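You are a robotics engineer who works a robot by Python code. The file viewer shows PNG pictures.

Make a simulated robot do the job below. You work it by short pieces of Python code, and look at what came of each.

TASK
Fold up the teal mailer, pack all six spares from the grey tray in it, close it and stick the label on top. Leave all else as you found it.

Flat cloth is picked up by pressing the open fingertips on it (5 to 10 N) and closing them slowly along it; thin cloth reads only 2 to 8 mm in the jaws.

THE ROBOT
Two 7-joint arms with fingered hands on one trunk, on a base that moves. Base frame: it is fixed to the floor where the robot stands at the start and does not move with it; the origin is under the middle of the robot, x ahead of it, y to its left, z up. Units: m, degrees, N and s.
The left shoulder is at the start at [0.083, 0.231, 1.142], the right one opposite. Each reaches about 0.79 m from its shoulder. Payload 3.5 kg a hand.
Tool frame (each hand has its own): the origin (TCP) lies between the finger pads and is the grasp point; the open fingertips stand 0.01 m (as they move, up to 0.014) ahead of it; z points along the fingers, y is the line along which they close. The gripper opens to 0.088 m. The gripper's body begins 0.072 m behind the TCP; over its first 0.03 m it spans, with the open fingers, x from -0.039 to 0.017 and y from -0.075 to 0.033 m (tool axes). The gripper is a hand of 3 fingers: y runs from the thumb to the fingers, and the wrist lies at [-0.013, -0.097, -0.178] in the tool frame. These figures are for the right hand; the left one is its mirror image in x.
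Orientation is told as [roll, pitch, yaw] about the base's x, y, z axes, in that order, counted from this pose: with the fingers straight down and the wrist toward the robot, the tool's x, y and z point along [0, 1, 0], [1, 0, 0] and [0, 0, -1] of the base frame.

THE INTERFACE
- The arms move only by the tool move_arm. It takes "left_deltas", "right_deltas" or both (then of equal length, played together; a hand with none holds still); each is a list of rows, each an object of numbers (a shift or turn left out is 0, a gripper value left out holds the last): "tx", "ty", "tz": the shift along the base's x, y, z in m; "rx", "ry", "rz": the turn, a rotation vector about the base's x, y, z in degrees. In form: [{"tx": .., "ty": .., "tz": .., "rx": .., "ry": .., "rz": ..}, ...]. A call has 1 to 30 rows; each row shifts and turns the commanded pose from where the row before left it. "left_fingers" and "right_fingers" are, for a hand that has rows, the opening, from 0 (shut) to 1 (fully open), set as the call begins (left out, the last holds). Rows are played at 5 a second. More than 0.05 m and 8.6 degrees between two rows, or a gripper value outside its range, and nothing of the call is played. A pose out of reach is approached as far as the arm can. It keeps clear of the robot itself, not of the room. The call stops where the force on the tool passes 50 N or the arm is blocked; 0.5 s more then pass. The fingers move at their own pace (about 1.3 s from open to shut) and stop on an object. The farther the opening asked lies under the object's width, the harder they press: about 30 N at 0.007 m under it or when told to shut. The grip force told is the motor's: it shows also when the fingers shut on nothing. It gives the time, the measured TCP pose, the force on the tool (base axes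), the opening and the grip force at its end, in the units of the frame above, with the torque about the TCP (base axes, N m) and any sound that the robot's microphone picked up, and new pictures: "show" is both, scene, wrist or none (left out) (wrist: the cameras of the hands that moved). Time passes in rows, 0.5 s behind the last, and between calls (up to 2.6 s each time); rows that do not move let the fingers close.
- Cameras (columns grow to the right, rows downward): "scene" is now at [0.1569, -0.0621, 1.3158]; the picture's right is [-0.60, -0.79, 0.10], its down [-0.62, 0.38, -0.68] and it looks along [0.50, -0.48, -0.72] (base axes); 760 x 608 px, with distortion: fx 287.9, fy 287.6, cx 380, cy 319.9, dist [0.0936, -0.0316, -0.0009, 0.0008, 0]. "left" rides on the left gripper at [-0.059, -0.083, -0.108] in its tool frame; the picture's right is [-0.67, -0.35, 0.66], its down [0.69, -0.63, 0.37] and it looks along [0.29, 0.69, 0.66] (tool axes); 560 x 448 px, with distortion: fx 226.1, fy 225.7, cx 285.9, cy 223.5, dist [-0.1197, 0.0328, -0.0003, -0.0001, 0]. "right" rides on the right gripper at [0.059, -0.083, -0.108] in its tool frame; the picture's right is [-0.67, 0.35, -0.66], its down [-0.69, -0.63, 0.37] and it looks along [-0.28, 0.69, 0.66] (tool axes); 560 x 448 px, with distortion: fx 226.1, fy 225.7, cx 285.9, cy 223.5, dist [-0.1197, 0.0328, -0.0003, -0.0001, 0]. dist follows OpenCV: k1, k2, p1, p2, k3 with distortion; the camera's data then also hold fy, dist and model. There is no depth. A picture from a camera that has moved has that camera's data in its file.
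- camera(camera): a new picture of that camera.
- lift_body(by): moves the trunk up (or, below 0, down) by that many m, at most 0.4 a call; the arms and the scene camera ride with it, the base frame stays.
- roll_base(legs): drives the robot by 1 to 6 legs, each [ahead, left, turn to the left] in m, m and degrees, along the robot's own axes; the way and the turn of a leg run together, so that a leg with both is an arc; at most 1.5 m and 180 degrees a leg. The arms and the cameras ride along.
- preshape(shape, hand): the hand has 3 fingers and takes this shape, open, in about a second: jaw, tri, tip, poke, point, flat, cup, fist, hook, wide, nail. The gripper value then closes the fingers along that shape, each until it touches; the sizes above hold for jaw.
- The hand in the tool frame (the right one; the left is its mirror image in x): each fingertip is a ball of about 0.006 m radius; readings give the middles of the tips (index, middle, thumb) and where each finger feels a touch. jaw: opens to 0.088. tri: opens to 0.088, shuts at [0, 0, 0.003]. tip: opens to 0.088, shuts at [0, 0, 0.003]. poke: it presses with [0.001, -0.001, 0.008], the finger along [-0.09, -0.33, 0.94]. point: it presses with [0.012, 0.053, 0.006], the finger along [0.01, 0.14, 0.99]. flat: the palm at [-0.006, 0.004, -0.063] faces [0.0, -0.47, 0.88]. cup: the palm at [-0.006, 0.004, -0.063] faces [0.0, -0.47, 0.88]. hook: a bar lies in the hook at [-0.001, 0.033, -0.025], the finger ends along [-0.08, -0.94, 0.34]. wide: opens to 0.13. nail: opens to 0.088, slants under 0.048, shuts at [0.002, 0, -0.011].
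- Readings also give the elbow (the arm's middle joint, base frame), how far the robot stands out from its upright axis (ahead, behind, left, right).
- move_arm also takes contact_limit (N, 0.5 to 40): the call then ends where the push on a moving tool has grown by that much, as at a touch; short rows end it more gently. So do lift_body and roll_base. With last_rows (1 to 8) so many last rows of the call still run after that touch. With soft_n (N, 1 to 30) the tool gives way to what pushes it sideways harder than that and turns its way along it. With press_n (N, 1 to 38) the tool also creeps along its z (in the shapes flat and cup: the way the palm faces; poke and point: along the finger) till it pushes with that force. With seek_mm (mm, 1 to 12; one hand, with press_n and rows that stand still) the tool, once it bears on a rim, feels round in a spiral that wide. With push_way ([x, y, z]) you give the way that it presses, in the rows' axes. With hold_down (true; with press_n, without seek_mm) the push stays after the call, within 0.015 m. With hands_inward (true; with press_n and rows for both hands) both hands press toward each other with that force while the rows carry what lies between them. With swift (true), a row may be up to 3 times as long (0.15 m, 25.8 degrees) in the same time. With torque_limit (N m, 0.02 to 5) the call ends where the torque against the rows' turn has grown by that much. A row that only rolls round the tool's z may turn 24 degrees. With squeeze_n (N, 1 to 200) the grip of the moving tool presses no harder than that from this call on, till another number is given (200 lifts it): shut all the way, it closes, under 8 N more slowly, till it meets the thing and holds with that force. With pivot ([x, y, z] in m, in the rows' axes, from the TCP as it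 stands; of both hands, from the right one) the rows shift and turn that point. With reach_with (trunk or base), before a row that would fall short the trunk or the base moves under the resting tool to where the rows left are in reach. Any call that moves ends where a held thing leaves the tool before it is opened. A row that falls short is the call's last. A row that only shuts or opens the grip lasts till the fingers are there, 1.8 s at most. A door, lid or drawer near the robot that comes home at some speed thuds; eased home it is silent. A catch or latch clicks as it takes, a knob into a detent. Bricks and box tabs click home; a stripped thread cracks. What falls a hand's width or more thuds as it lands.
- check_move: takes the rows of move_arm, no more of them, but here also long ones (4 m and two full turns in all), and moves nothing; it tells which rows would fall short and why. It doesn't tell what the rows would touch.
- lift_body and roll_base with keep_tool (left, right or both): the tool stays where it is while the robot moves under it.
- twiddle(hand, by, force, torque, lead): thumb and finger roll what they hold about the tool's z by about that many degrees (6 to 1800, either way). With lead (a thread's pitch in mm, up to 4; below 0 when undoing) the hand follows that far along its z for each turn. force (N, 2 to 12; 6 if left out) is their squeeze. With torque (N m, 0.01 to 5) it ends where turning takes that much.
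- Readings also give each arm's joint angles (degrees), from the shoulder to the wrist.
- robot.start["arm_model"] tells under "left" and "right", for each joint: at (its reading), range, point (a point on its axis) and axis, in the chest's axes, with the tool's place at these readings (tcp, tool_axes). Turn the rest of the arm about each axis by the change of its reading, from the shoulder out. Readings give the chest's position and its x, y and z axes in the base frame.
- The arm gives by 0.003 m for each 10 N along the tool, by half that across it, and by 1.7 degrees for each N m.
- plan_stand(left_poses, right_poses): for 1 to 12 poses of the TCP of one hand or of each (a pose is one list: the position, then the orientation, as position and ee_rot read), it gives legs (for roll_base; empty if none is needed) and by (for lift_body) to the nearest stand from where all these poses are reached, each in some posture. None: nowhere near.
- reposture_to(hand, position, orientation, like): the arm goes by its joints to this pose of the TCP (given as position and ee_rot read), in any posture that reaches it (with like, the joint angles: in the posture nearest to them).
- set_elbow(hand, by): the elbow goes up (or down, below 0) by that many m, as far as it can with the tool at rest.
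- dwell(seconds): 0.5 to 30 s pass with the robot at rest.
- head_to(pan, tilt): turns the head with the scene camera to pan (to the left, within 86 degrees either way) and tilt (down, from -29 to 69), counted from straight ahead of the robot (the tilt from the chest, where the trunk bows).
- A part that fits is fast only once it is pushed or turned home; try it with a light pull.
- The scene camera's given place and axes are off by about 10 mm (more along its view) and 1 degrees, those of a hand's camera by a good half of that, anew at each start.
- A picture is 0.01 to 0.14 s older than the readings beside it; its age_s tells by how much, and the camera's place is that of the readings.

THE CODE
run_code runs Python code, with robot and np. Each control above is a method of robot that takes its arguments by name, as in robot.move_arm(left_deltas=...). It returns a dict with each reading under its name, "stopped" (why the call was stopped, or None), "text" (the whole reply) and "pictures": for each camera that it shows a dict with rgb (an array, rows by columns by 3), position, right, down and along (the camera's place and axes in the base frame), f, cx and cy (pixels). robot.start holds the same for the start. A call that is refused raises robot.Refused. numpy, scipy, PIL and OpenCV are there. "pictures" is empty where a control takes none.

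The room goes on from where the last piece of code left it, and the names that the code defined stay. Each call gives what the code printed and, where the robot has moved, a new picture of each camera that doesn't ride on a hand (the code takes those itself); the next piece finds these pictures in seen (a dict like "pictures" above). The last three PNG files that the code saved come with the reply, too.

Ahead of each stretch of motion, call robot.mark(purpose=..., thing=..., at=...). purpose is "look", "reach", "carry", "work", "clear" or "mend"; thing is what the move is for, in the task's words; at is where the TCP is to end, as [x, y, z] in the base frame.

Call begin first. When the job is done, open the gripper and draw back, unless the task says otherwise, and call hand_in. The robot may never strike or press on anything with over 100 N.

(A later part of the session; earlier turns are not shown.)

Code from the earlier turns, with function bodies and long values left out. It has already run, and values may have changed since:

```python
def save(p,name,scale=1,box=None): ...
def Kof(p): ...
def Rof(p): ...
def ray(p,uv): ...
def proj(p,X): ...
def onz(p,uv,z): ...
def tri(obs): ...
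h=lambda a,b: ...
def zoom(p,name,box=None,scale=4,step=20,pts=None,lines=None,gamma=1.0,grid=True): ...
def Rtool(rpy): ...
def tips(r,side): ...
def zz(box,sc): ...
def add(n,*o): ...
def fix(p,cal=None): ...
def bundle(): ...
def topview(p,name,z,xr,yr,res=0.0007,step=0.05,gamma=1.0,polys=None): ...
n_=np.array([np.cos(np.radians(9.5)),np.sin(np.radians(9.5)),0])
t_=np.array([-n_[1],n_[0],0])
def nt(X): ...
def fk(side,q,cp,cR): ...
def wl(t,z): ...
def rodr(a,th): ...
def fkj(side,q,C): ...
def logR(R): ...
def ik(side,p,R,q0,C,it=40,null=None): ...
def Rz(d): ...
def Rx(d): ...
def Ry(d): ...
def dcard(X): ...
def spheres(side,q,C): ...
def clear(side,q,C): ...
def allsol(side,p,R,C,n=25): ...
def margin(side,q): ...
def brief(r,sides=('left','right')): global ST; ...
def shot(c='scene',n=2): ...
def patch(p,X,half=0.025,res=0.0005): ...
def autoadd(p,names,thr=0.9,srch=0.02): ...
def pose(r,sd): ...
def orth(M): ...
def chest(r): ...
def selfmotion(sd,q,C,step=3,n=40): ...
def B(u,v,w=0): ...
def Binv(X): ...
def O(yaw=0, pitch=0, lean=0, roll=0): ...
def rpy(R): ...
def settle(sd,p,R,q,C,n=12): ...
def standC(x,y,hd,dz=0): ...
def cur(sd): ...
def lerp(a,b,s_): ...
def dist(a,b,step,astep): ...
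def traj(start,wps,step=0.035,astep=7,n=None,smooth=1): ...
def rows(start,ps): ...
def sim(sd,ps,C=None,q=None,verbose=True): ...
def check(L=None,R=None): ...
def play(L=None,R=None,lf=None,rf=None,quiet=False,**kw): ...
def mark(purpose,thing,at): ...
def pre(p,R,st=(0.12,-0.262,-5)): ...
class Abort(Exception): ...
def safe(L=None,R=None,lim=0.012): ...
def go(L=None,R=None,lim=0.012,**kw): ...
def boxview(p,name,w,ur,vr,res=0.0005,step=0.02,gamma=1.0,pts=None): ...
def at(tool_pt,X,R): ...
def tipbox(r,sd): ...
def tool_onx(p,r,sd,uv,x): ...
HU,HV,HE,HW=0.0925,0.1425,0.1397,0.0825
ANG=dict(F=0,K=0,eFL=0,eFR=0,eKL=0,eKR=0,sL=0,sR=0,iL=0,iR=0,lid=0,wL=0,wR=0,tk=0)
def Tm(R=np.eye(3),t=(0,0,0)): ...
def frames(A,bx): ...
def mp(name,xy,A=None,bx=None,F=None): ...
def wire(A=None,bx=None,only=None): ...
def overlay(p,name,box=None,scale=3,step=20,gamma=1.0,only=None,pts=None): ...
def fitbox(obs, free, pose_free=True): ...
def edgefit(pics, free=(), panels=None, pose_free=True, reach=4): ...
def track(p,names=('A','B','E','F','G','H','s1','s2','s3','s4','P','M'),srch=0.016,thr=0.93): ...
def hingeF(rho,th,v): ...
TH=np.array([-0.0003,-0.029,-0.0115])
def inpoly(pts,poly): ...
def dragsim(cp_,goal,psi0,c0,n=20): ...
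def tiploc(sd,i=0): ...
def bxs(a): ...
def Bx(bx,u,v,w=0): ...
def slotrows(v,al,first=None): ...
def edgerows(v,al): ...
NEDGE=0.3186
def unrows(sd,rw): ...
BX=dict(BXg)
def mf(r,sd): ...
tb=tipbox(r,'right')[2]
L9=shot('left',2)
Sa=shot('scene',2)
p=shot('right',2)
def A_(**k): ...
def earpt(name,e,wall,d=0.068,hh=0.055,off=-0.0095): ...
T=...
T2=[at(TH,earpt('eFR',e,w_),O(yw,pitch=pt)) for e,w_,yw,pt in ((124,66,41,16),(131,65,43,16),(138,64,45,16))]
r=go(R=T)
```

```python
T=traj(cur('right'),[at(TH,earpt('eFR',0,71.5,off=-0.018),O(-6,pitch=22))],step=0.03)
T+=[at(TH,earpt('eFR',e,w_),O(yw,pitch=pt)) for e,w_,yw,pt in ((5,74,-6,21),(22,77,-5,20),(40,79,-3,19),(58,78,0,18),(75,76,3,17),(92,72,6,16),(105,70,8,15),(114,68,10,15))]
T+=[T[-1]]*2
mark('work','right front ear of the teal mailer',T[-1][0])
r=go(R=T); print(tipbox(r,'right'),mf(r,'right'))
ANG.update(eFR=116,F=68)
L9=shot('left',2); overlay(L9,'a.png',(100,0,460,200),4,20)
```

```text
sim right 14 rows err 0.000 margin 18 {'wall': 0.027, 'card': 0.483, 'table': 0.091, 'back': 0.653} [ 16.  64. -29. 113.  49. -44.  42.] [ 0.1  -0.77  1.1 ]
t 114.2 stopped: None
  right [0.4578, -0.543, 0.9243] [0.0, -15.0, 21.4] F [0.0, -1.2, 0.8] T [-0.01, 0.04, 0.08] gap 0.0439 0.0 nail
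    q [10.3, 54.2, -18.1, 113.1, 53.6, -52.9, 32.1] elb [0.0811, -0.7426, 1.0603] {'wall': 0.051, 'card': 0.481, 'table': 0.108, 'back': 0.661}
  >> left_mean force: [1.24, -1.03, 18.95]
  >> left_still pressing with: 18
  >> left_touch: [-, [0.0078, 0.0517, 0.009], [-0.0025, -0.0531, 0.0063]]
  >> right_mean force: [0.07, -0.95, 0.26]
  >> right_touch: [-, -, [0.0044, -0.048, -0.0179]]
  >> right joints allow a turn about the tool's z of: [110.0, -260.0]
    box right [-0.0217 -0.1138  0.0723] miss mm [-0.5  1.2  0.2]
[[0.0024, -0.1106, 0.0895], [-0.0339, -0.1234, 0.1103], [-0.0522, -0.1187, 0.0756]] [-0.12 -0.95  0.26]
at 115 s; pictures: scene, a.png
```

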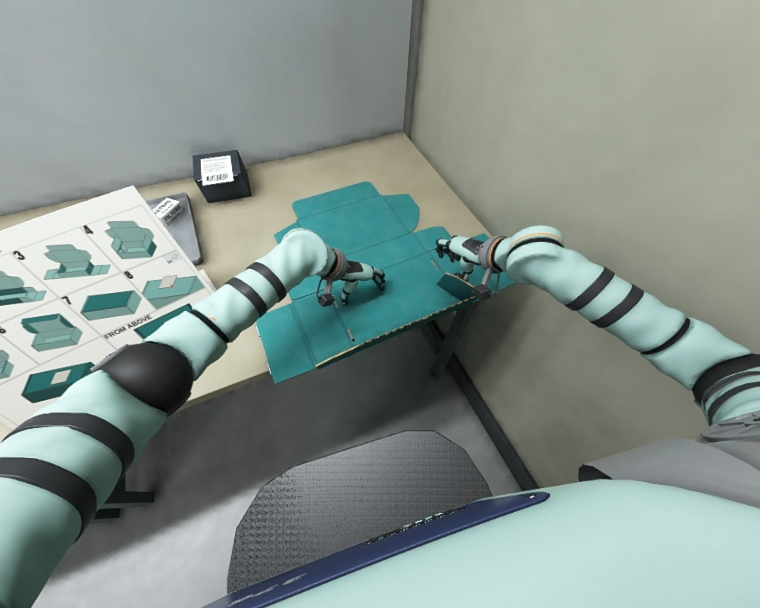

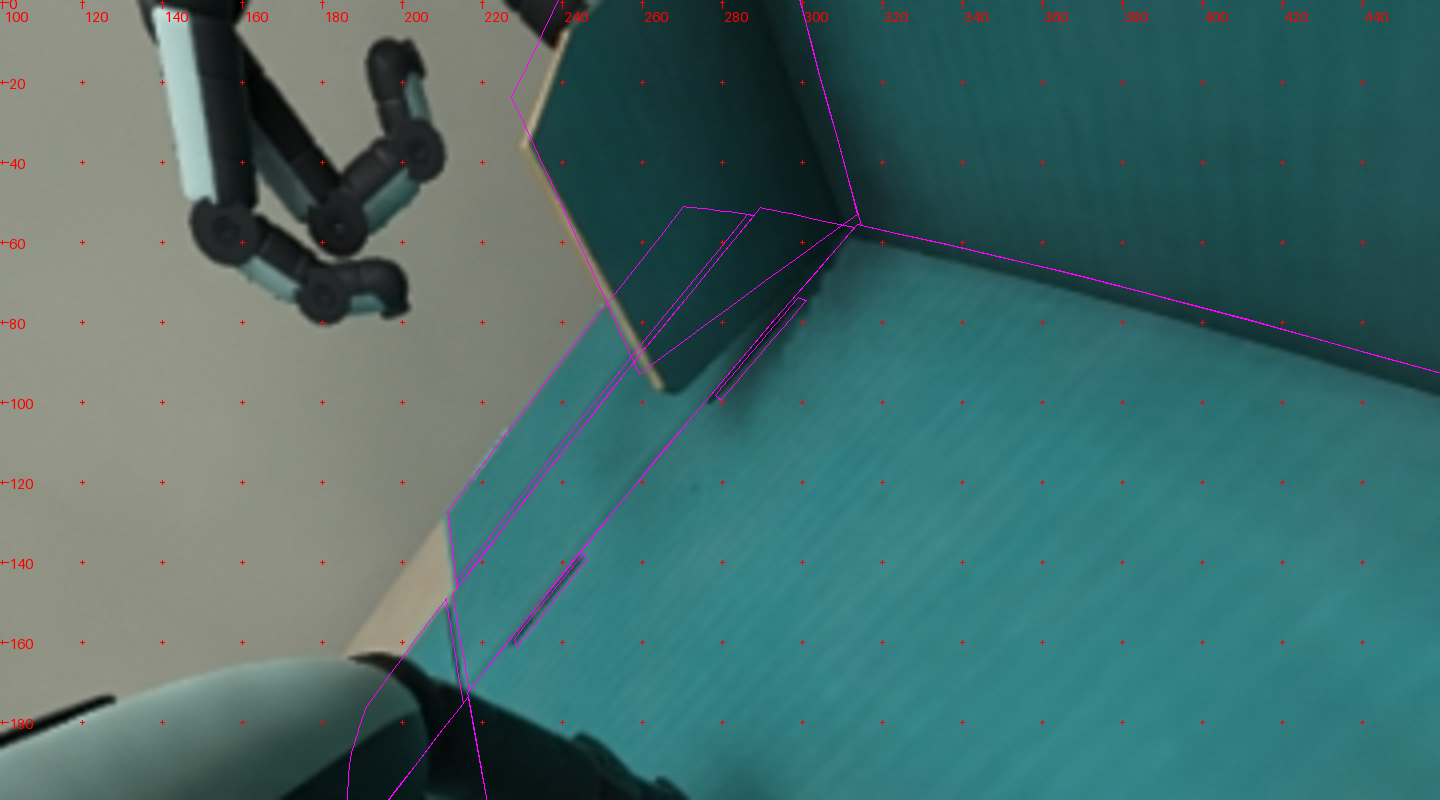

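```python
p0,Rr=cur('right')
Bd=lambda u,v,w=0: Rz(BX['psi'])@np.array([u,v,w])
T=traj(cur('right'),[(p0+Bd(-0.004,0.013,-0.002),Rr),(p0+Bd(-0.013,0.028,-0.005),Rr)],step=0.004)
mark('work','right front ear of the teal mailer',T[-1][0])
r=go(R=T,contact_limit=2.5); print(tipbox(r,'right'))
L9=shot('left',2); Sa=shot('scene',2); ANG.update(eFR=135,F=71)
overlay(L9,'a.png',(100,0,460,200),4,20); overlay(Sa,'b.png',(380,220,540,340),6)
```

```text
sim right 8 rows err 0.000 margin 27 {'wall': 0.038, 'card': 0.459, 'table': 0.102, 'back': 0.662} [ 13.  59. -28. 117.  44. -50.  46.] [ 0.09 -0.76  1.08]
t 116.9 stopped: None
  right [0.4421, -0.5179, 0.9182] [0.2, -15.0, 21.2] F [0.6, -0.6, 0.5] T [0.0, 0.02, 0.03] gap 0.0432 0.1 nail
    q [8.5, 50.7, -18.9, 117.2, 48.3, -56.6, 36.5] elb [0.0739, -0.7361, 1.0463] {'wall': 0.063, 'card': 0.459, 'table': 0.103, 'back': 0.675}
  >> left_still pressing with: 18
  >> left_touch: [-, [0.0078, 0.0521, 0.0096], [-0.0014, -0.0519, 0.0065]]
  >> right_touch: [-, -, [0.0027, -0.0505, -0.017]]
  >> right joints allow a turn about the tool's z of: [90.0, -270.0]
    box right [-0.0322 -0.0861  0.0662] miss mm [ 2.5  0.2 -1.1]
[[-0.0081, -0.083, 0.0834], [-0.0444, -0.0958, 0.1042], [-0.0614, -0.091, 0.0691]]
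at 118 s; pictures: scene, a.png, b.png
```

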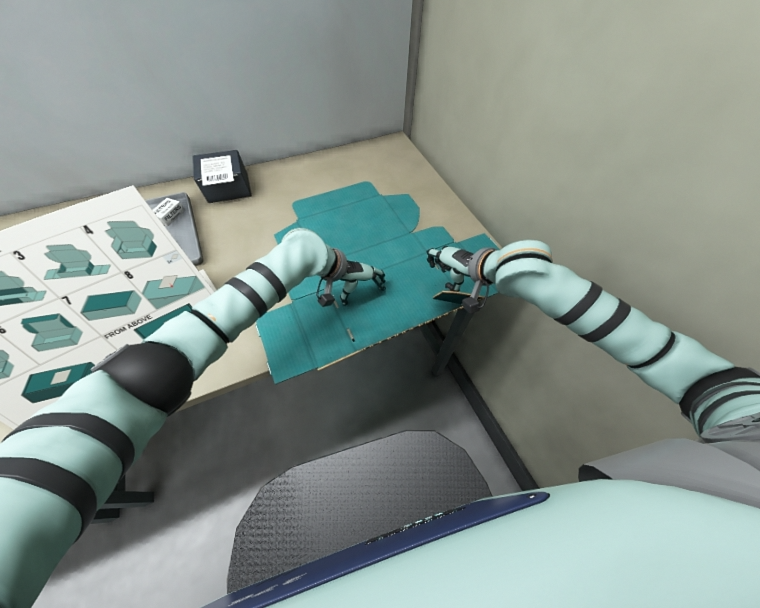

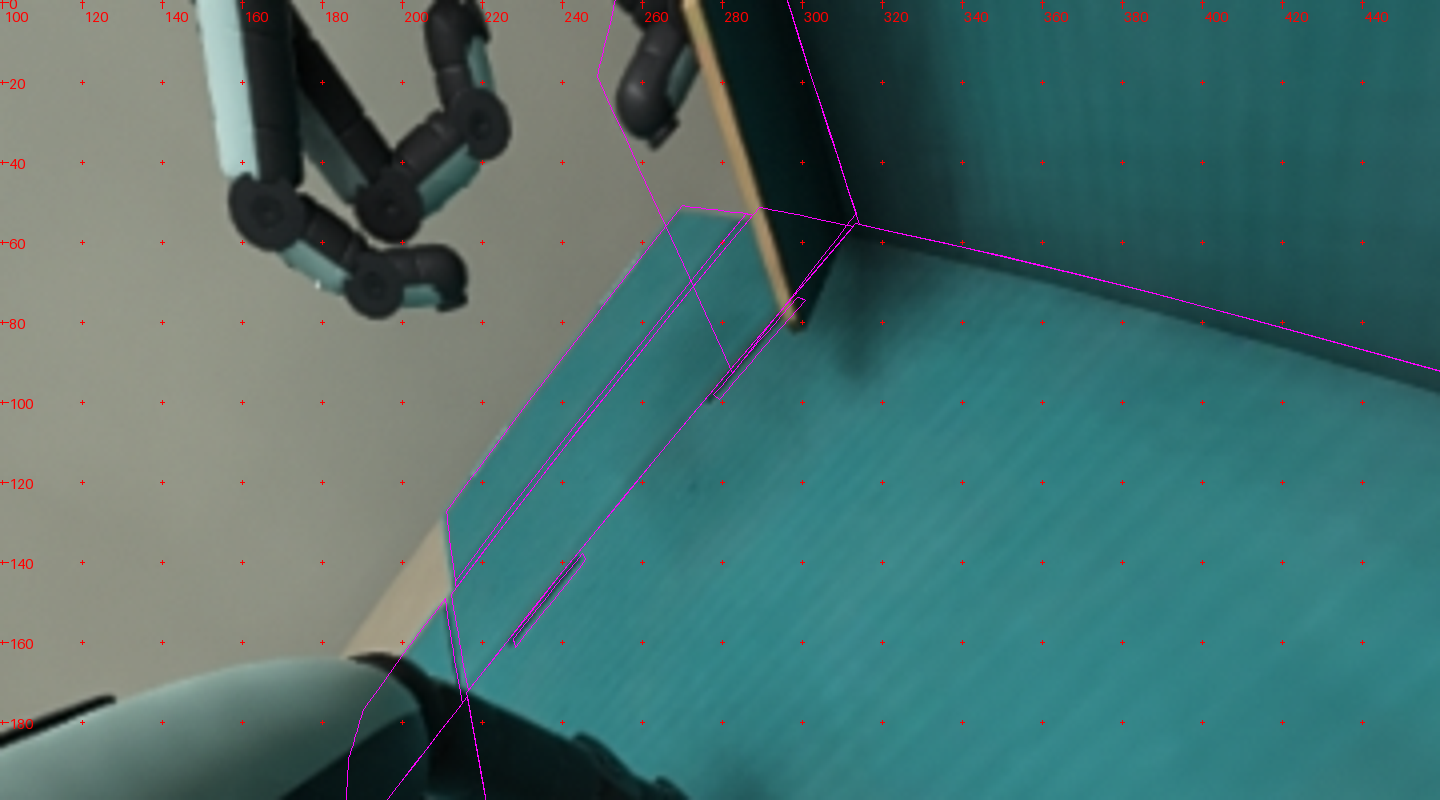

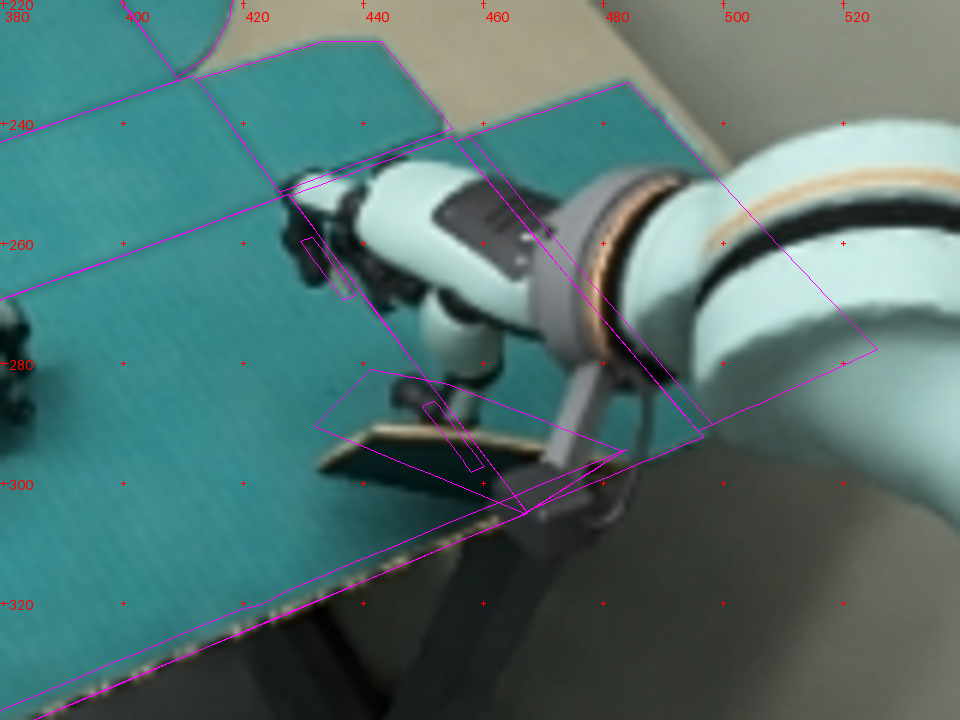

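```python
z=zz((100,0),4); z2=zz((380,220),6)
fitbox([(L9,'eFR',(.0885,-.003),z(793,322)),(Sa,'eFR',(.0885,-.003),z2(317,470)),(Sa,'eFR',(.0885,-.064),z2(372,428))],['F','eFR'],False)
```

```text
{'F': 63.8, 'eFR': 146.4} {'c': array([ 0.457 , -0.4271,  0.852 ]), 'psi': np.float64(11.208303520693097)} res [0.3 1.4 0.8]
at 118 s; pictures: none, as the robot has not moved
```

```python
IX=np.array([0.0001,0.0288,-0.010])
p0,Rr=cur('right')
T=[(p0+Bd(-0.005,0.003),Rr),(p0+Bd(-0.011,0.0055,-0.001),Rr)]
for yaw,lean,pt in ((-90,0,-30),(-90,15,-30),(-70,10,-30),(-60,0,-30),(-90,25,-25)):
    g=at(IX,B(0.135,-0.243,0.014),O(yaw,pitch=pt,lean=lean)); T2=traj(T[-1],[(p0+Bd(0.04,-0.02,0.02),O(0,pitch=10)),(g[0]+[-0.01,0,0.06],g[1]),g]); print(yaw,lean,pt); sim('right',T+T2)
```

```text
-90 0 -30
sim right 19 rows, err 0.041 margin 9 {'wall': 0.052, 'card': 0.44, 'table': 0.082, 'back': 0.448} [ 61.  28. -14.  27.  54. -97. 107.] [ 0.29 -0.58  1.14]
-90 15 -30
sim right 19 rows, err 0.000 margin 24 {'wall': 0.052, 'card': 0.448, 'table': 0.061, 'back': 0.465} [ 59.  30. -17.  26.  58. -78.  99.] [ 0.29 -0.59  1.13]
-70 10 -30
sim right 16 rows, err 0.004 margin 9 {'wall': 0.052, 'card': 0.45, 'table': 0.065, 'back': 0.476} [ 66.  28. -28.  11.  66. -72.  72.] [ 0.31 -0.57  1.16]
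-60 0 -30
sim right 16 rows, err 0.034 margin 22 {'wall': 0.052, 'card': 0.449, 'table': 0.079, 'back': 0.481} [ 60.  29. -14.  27.  56. -93.  74.] [ 0.29 -0.59  1.13]
-90 25 -25
sim right 18 rows, err 0.000 margin 25 {'wall': 0.052, 'card': 0.449, 'table': 0.057, 'back': 0.492} [ 45.  30. -12.  49.  47. -75. 108.] [ 0.25 -0.62  1.07]
at 118 s; pictures: none, as the robot has not moved
```

```python
Rk=O(-90,pitch=-27,lean=25)
g=at(IX,B(0.135,-0.245,0.016),Rk)
mark('work','right front ear of the teal mailer',T[-1][0])
r=go(R=T+[T[-1]],quiet=True); print(r['right_force'])
T2=traj(cur('right'),[(p0+Bd(0.012,-0.02,0.006),Rr),(p0+Bd(0.05,-0.05,0.025),O(-12,pitch=8,lean=4)),(g[0]+[-0.015,0.01,0.05],O(-80,pitch=-22,lean=25)),g])
mark('reach','right back ear of the teal mailer',g[0])
r=go(R=T2); print(tipbox(r,'right'))
L9=shot('left',2); Sa=shot('scene',2); R9=shot('right',2); ANG.update(eFR=92,F=71.5)
overlay(L9,'a.png',(100,0,460,220),4,20); overlay(Sa,'b.png',(380,200,540,340),6); overlay(R9,'c.png',None,2,50,pts=tips(r,'right'))
```

```text
sim right 3 rows err 0.000 margin 25 {'wall': 0.048, 'card': 0.456, 'table': 0.101, 'back': 0.677} [  9.  56. -24. 119.  45. -53.  43.] [ 0.07 -0.75  1.06]
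t 118.5 stopped: None
  >> left_still pressing with: 18
  >> left_touch: [-, [0.0081, 0.0517, 0.0094], [-0.0032, -0.0521, 0.0059]]
  >> right_touch: [-, -, [0.0033, -0.0516, -0.0161]]
  >> right joints allow a turn about the tool's z of: [90.0, -270.0]
[1.2, 0.9, -0.7]
sim right 16 rows err 0.000 margin 30 {'wall': 0.052, 'card': 0.45, 'table': 0.059, 'back': 0.493} [ 45.  29.  -8.  48.  47. -76. 104.] [ 0.25 -0.61  1.07]
t 122.5 stopped: None
  right [0.6296, -0.6118, 0.8751] [27.5, 24.7, -66.8] F [0.5, 0.8, -0.1] T [0.02, 0.0, 0.02] gap 0.0434 0.0 nail
    q [44.4, 24.8, 2.7, 50.9, 40.1, -80.5, 101.6] elb [0.2481, -0.5987, 1.0604] {'wall': 0.098, 'card': 0.528, 'table': 0.067, 'back': 0.494}
  >> left_still pressing with: 18
  >> left_touch: [-, [0.008, 0.052, 0.0089], [-0.0023, -0.052, 0.0059]]
  >> right joints allow a turn about the tool's z of: [20.0, -60.0]
    box right [ 0.1334 -0.2147  0.0231] miss mm [0.3 0.2 3.4]
[[0.1339, -0.2442, 0.0193], [0.1111, -0.2301, 0.0539], [0.1246, -0.1947, 0.0439]]
at 124 s; pictures: scene, a.png, b.png, c.png
```

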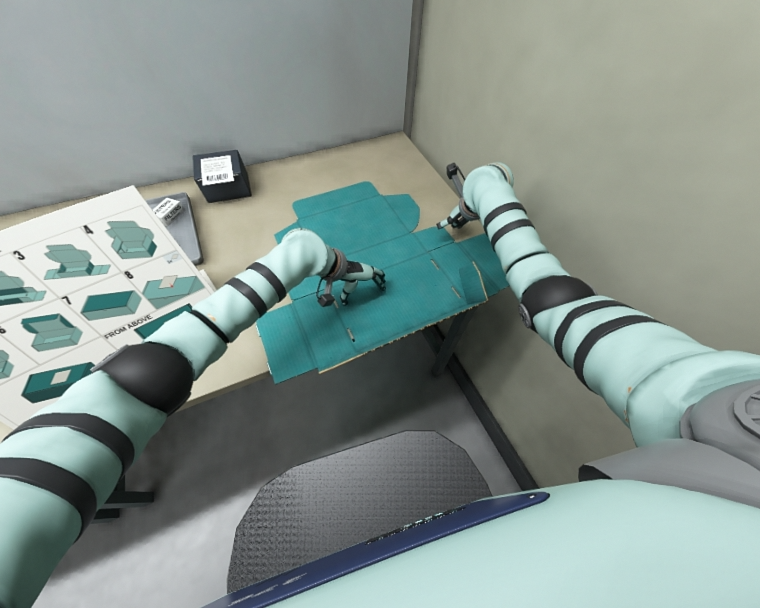

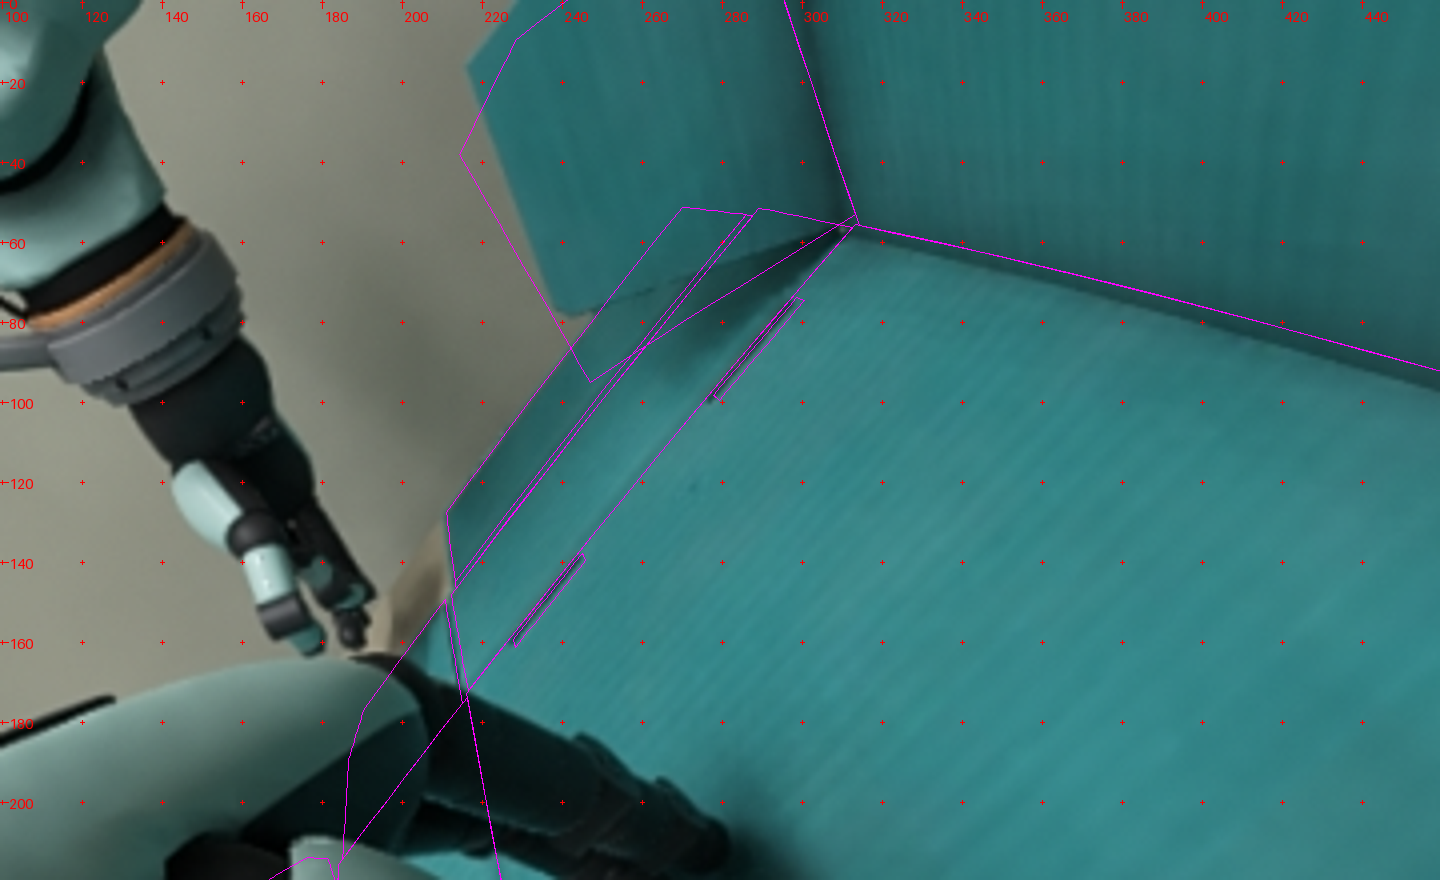

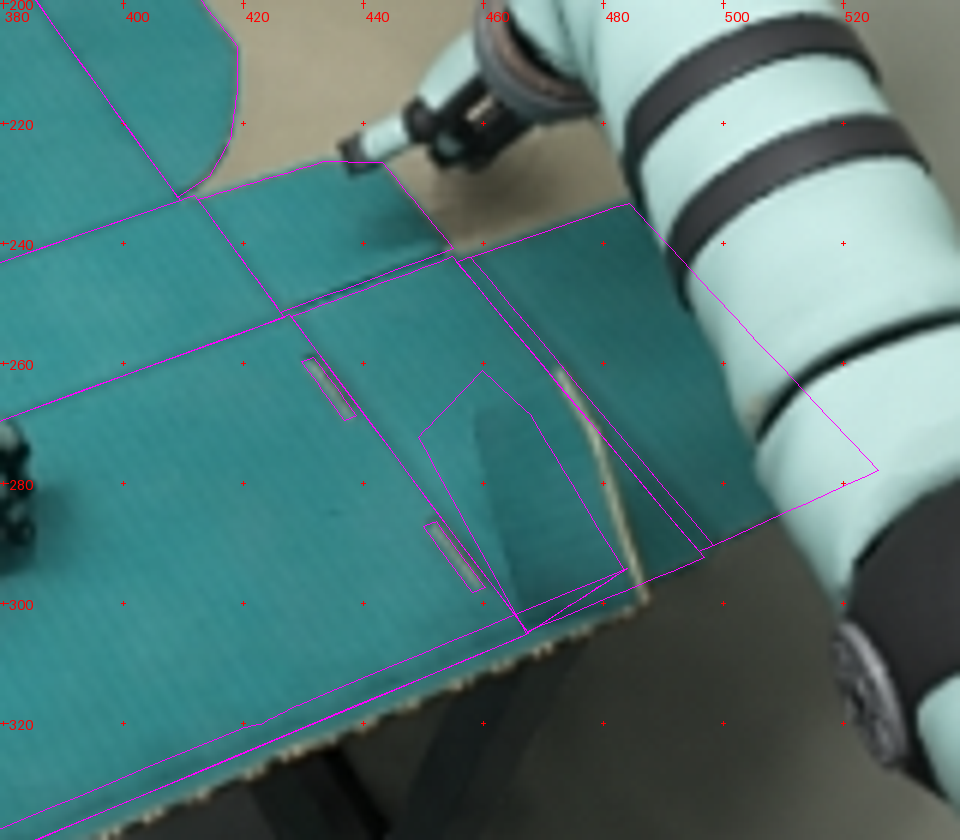

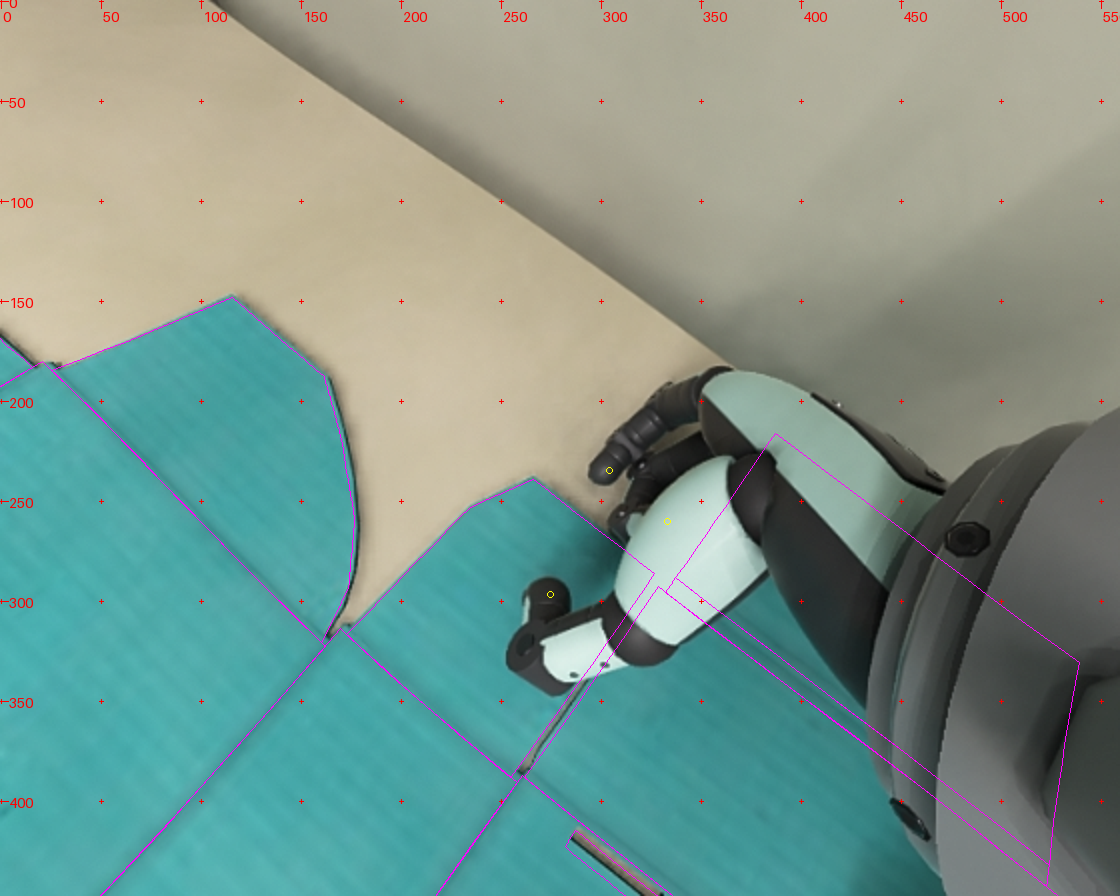

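```python
z=zz((100,0),4); z2=zz((380,200),6)
fitbox([(L9,'eFR',(.0885,-.003),z(560,318)),(L9,'eFR',(.0885,-.064),z(466,66)),(Sa,'eFR',(.0885,-.003),z2(473,410)),(Sa,'eFR',(.0885,-.064),z2(557,370)),(Sa,'F',(.0815,HE),z2(645,600))],['F','eFR'],False)
r=robot.dwell(seconds=5)
Sb=shot('scene',2); overlay(Sb,'b.png',(280,220,540,400),5)
```

```text
{'F': 62.0, 'eFR': 80.7} {'c': array([ 0.457 , -0.4271,  0.852 ]), 'psi': np.float64(11.208303520693097)} res [0.4 0.4 0.7 0.2 0.8]
at 131 s; pictures: scene, b.png
```

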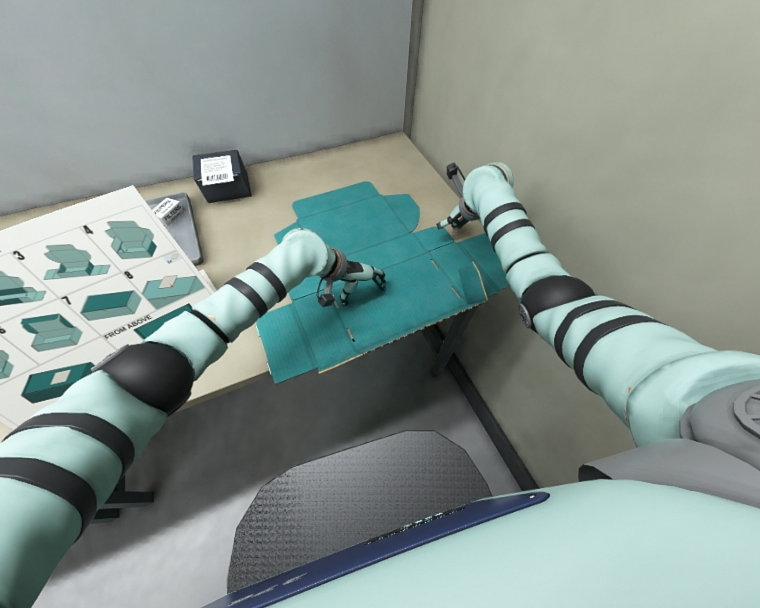

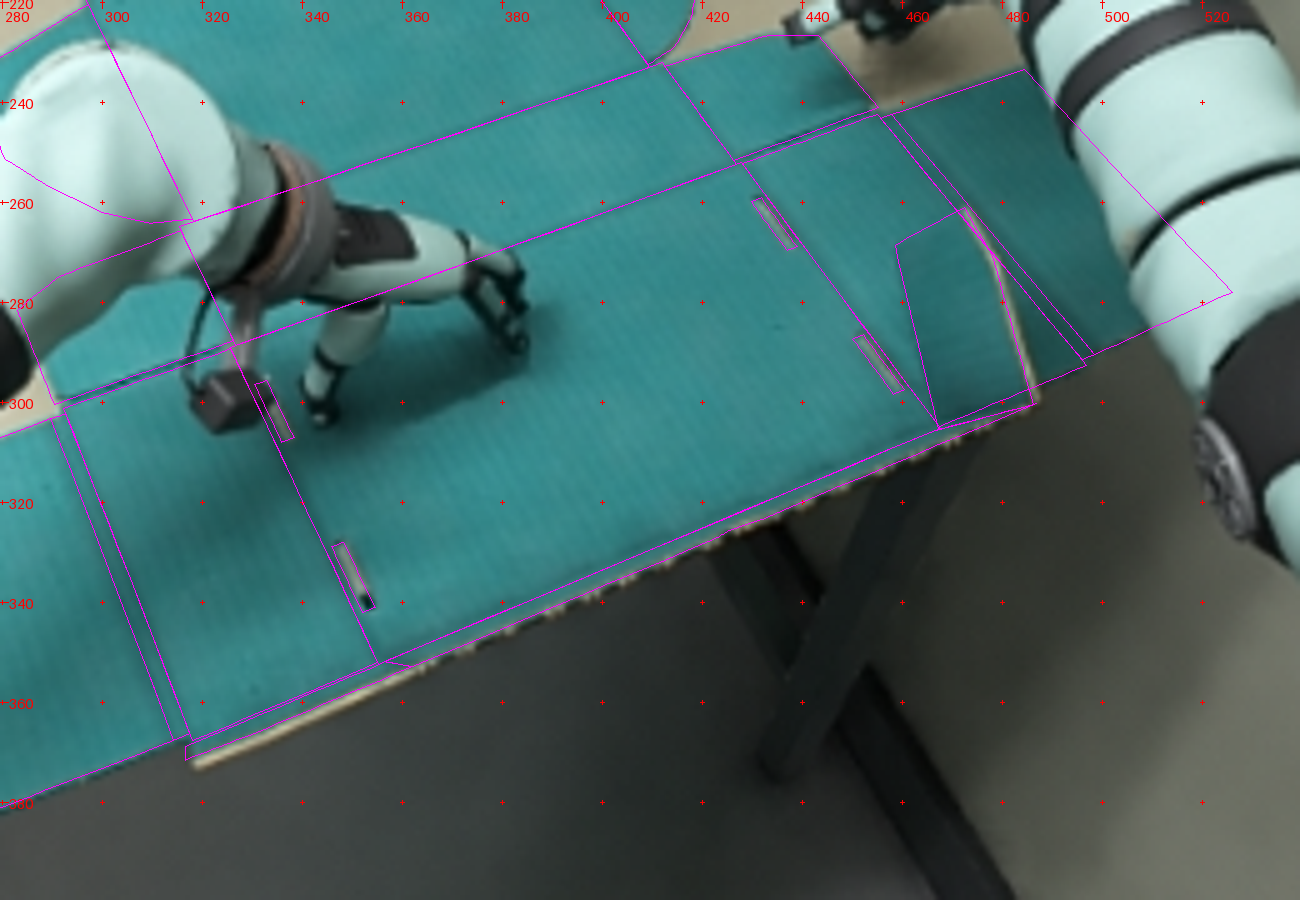

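```python
ANG['F']=61.5
p0,Rr=cur('left'); Rl=O(-30,pitch=1.5)
th=np.array([0.0,-0.048,0.001])
g=at(th,B(-0.083,0.08,0.013),Rl)
mark('reach','teal mailer',g[0])
TL=traj(cur('left'),[(p0+[0,0,0.014],Rr),(g[0]+[0.008,0,0.006],Rl),g],n=10)
TR=traj(cur('right'),[at(IX,B(0.134,-0.244,0.009),Rk)],n=10)
r=go(TL,TR,lf=1); print(tipbox(r,'left'),r['left_fingertips'],tipbox(r,'right'))
L9=shot('left',2); overlay(L9,'a.png',None,2,50,pts=tips(r,'left'))
```

```text
sim left 10 rows err 0.000 margin 26 {'wall': 0.392, 'card': 0.181, 'table': 0.059, 'back': 0.571} [ 47.   3. -62.  83.  35. -89.  84.] [ 0.22 -0.07  1.03]
sim right 10 rows err 0.000 margin 45 {'wall': 0.095, 'card': 0.527, 'table': 0.052, 'back': 0.492} [ 45.  26.  -1.  47.  41. -76. 101.] [ 0.25 -0.6   1.06]
t 133.9 stopped: None
  left [0.4038, -0.3793, 0.8603] [-0.3, -1.1, -18.5] F [0.6, 1.0, 5.9] T [-0.03, -0.18, -0.01] gap 0.0833 0.1 jaw
    q [39.4, -1.0, -54.6, 84.3, 28.3, -90.7, 75.5] elb [0.1854, -0.0775, 1.0024] {'wall': 0.395, 'card': 0.25, 'table': 0.055, 'back': 0.668}
  right [0.6296, -0.6095, 0.8616] [27.8, 24.2, -66.4] F [0.6, 0.5, 0.0] T [-0.03, -0.02, 0.01] gap 0.0434 0.0 nail
    q [43.7, 24.4, 2.0, 49.9, 38.9, -77.6, 100.8] elb [0.2459, -0.5956, 1.0571] {'wall': 0.099, 'card': 0.524, 'table': 0.052, 'back': 0.494}
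  >> left_touch: [-, [0.009, 0.0542, 0.0089], [0.0004, -0.0521, 0.0071]]
  >> left joints allow a turn about the tool's z of: [120.0, -20.0]
  >> right joints allow a turn about the tool's z of: [20.0, -50.0]
    box left [-0.0429  0.0573  0.0083] miss mm [-1.6  0.9 -7. ]
    box right [ 0.1339 -0.2124  0.0096] miss mm [ 1.5  1.7 -3.1]
[[-0.0024, 0.0277, 0.0074], [0.0073, 0.0398, 0.0068], [-0.0865, 0.0831, 0.0058]] [[-0.0056, 0.0497, 0.0019], [0.0097, 0.0522, 0.0025], [0.0008, -0.0508, 0.0015]] [[0.1345, -0.242, 0.006], [0.1114, -0.2277, 0.0404], [0.1248, -0.1924, 0.0302]]
at 134 s; pictures: scene, a.png
```

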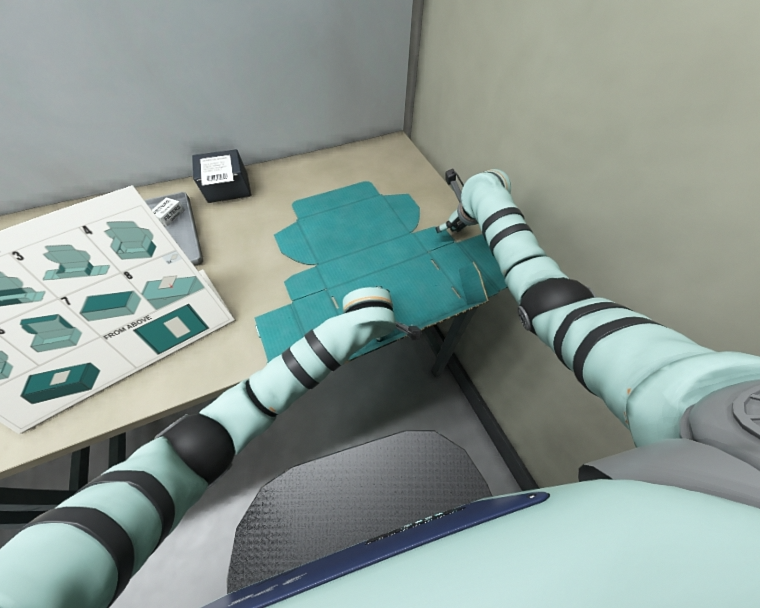

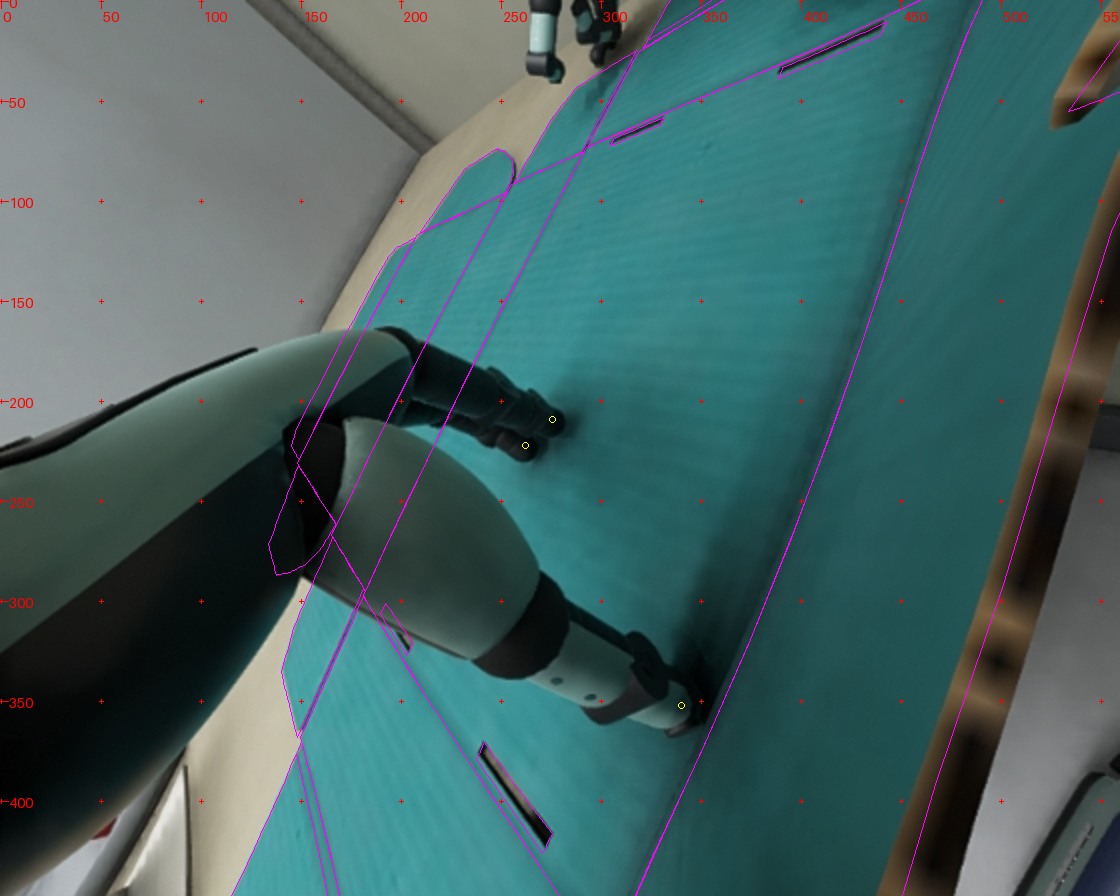

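```python
p0,Rr=cur('left'); pv=p0+(NEDGE-p0@n_)*n_; pv[2]=0.8496
def rock(a): Q=rodr(t_,-np.radians(a)); return (pv+Q@(p0-pv),Q@Rr)
TL=[rock(a) for a in (0,2.5,5,7.5,10,10)]
mark('work','teal mailer',TL[-1][0])
r=go(L=TL,press_n=13,push_way=[0,0,-1],hold_down=True); print(tipbox(r,'left'),tipbox(r,'right'))
L9=shot('left',2); R9=shot('right',2); zoom(L9,'a.png',(150,0,400,180),5); overlay(R9,'b.png',None,2,50,pts=tips(r,'right'),only=['eKR','wR'])
```

```text
sim left 6 rows err 0.000 margin 23 {'wall': 0.393, 'card': 0.242, 'table': 0.052, 'back': 0.668} [ 39.   1. -62.  86.  18. -89.  82.] [ 0.19 -0.07  1.  ]
t 135.6 stopped: None
  left [0.4008, -0.3799, 0.8624] [4.4, -9.0, -19.1] F [2.5, 1.4, 14.3] T [0.23, 0.49, -0.14] gap 0.0811 0.1 jaw
    q [37.6, -0.3, -59.6, 86.9, 17.4, -89.5, 78.8] elb [0.1758, -0.0701, 0.9984] {'wall': 0.395, 'card': 0.253, 'table': 0.056, 'back': 0.684}
  >> left_still pressing with: 13
  >> left_touch: [-, [0.0061, 0.0523, 0.0098], [0.0012, -0.0546, 0.0057]]
  >> right_touch: [-, [-0.0116, 0.0069, -0.02], -]
  >> left joints allow a turn about the tool's z of: [140.0, -20.0]
    box left [-0.0459  0.0573  0.0104] miss mm [-0.9 -0.3 -0.7]
[[-0.006, 0.0276, 0.0159], [0.0006, 0.0403, 0.016], [-0.0863, 0.0827, 0.002]] [[0.1342, -0.2424, 0.0063], [0.1111, -0.2282, 0.0407], [0.1245, -0.1928, 0.0305]]
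at 136 s; pictures: scene, a.png, b.png
```

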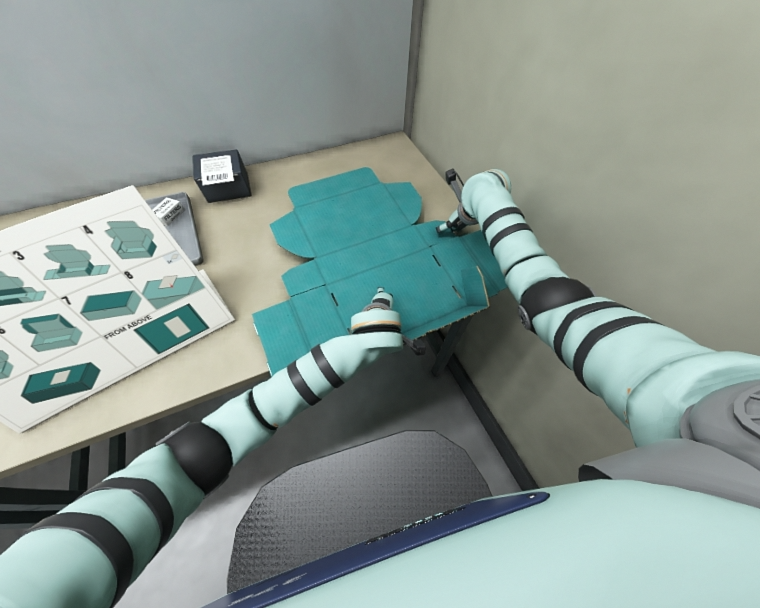

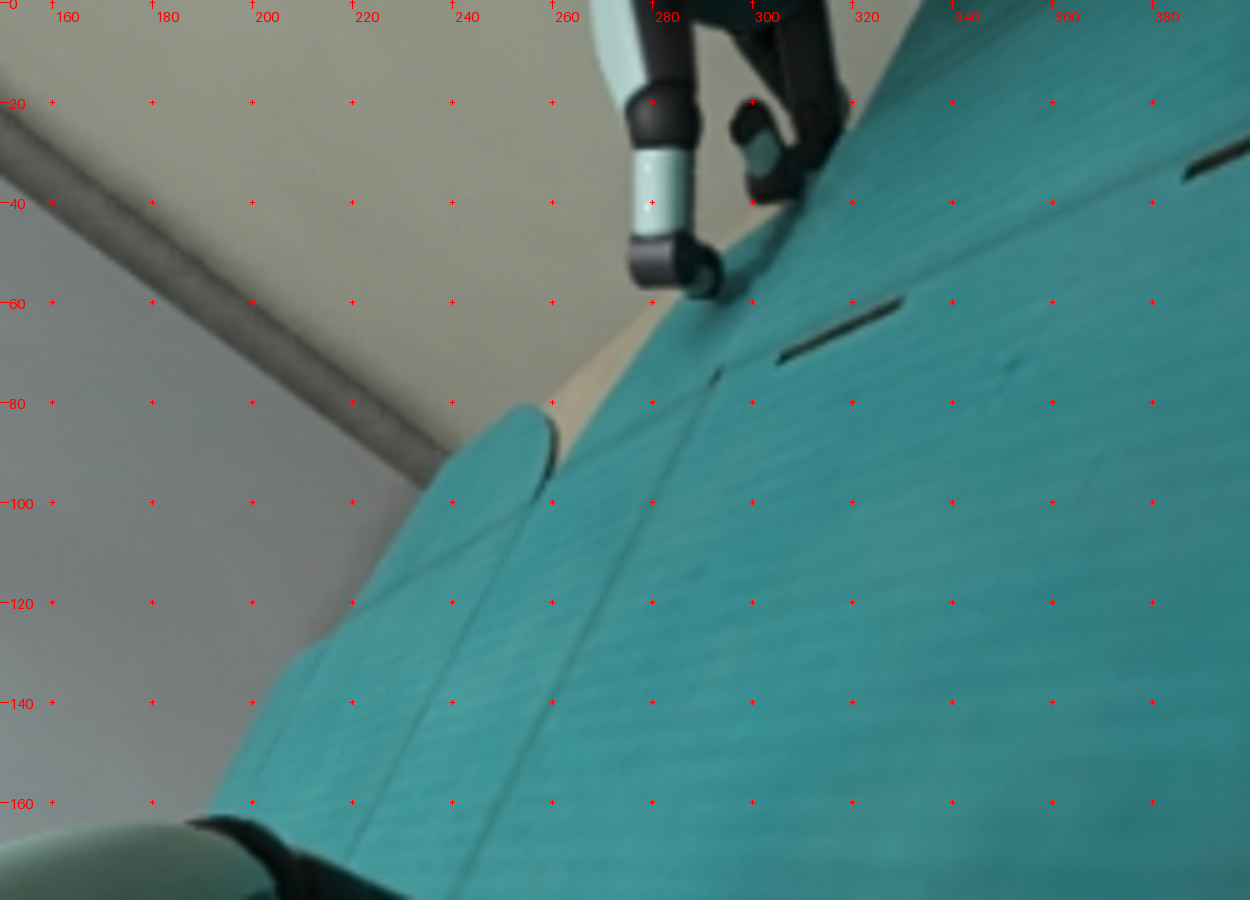

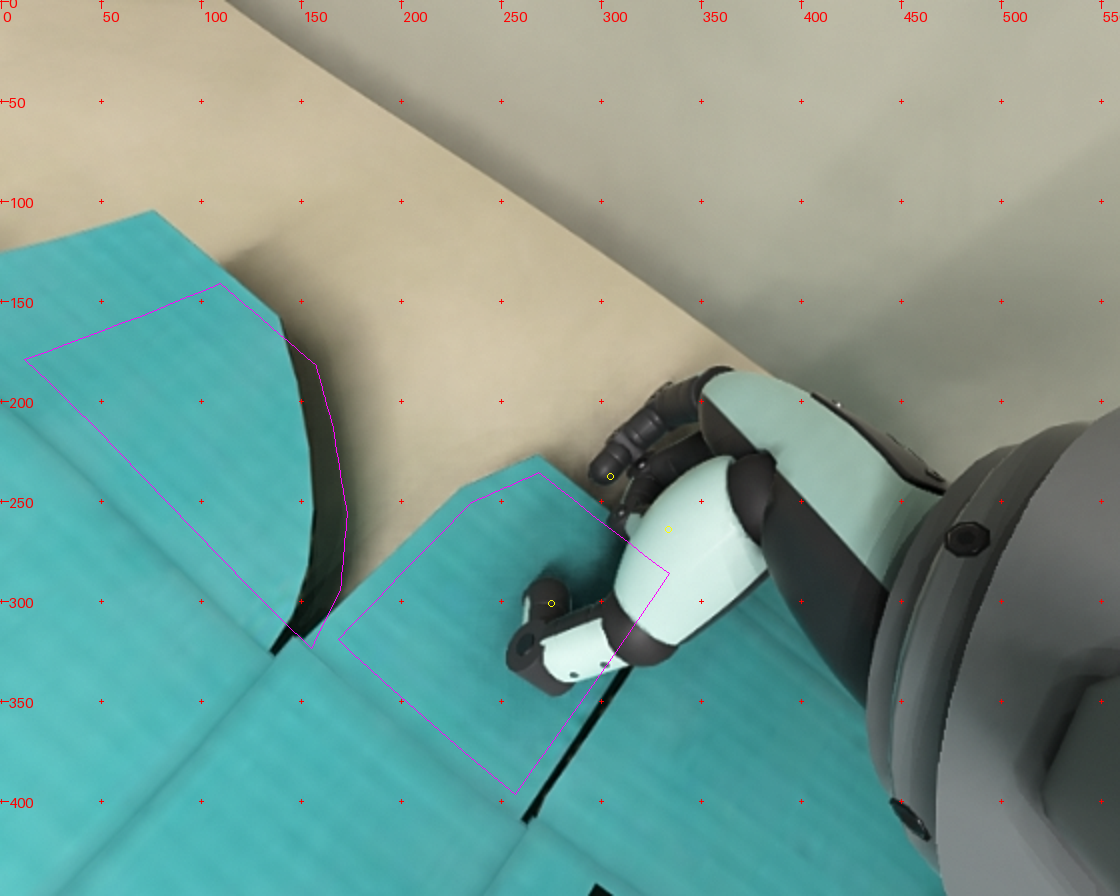

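```python
p0,Rr=cur('right')
mark('reach','right back ear of the teal mailer',p0+Bd(0,0.022))
r=go(R=traj(cur('right'),[(p0+Bd(-0.001,0.022,-0.0005),Rr)],n=3)); print(tipbox(r,'right'))
p0,Rr=cur('left'); pv=p0+(NEDGE-p0@n_)*n_; pv[2]=0.8496
Rl=O(-60,pitch=1.5); g=(B(0.03,0.075,0.019),Rl)
TL=[rock(a) for a in (-3,-6,-9)]; TL=[(a+[0,0,0.001*(i+1)],b) for i,(a,b) in enumerate(TL)]
TL+=traj(TL[-1],[(TL[-1][0]+Bd(0.004,0,0.014),TL[-1][1]),g],n=7)
mark('reach','teal mailer',g[0])
r=go(L=TL,lf=1); print(tipbox(r,'left'),tipbox(r,'right'))
R9=shot('right',2); overlay(R9,'b.png',None,2,50,pts=tips(r,'right'),only=['eKR','wR','base','K'])
Sa=shot('scene',2); overlay(Sa,'a.png',(240,160,560,400),4)
```

```text
sim right 3 rows err 0.000 margin 46 {'wall': 0.105, 'card': 0.504, 'table': 0.049, 'back': 0.493} [ 43.  23.  -0.  52.  39. -79. 104.] [ 0.24 -0.59  1.05]
t 137.6 stopped: None
  right [0.6237, -0.5907, 0.8618] [27.8, 24.1, -66.4] F [4.8, -6.2, -0.4] T [-0.02, 0.03, 0.11] gap 0.0463 0.0 nail
    q [42.0, 22.5, 1.7, 54.5, 37.6, -80.5, 104.2] elb [0.238, -0.5879, 1.0468] {'wall': 0.119, 'card': 0.504, 'table': 0.052, 'back': 0.496}
  >> left_still pressing with: 13
  >> left_touch: [-, [0.0057, 0.0519, 0.0088], [0.0044, -0.0544, 0.0051]]
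  >> right_touch: [[0.0012, 0.0295, -0.0117], [-0.0113, 0.0257, -0.0187], -]
  >> right joints allow a turn about the tool's z of: [30.0, -60.0]
    box right [ 0.1318 -0.1929  0.0098] miss mm [-0.4 -2.1  0.4]
[[0.1341, -0.2264, 0.0052], [0.1095, -0.2076, 0.0401], [0.1227, -0.1727, 0.0303]]
sim left 10 rows err 0.000 margin 23 {'wall': 0.392, 'card': 0.194, 'table': 0.053, 'back': 0.595} [ 58.  14. -63.  73.  59. -58.  34.] [ 0.26 -0.02  1.08]
t 140.4 stopped: None
  left [0.4735, -0.3464, 0.8653] [-0.1, -2.0, -48.9] F [-0.9, -0.1, -0.3] T [-0.02, -0.01, 0.02] gap 0.0877 0.0 jaw
    q [51.9, 11.3, -55.2, 73.6, 55.5, -62.1, 28.4] elb [0.2429, -0.027, 1.058] {'wall': 0.424, 'card': 0.193, 'table': 0.059, 'back': 0.595}
  >> left joints allow a turn about the tool's z of: [60.0, -70.0]
    box left [0.0319 0.076  0.0133] miss mm [ 1.7  1.3 -5.7]
[[0.0518, 0.0301, 0.0131], [0.0646, 0.0376, 0.0121], [0.0066, 0.1192, 0.0105]] [[0.1344, -0.2216, 0.0066], [0.111, -0.2063, 0.0384], [0.1243, -0.1716, 0.0293]]
at 140 s; pictures: scene, b.png, a.png
```

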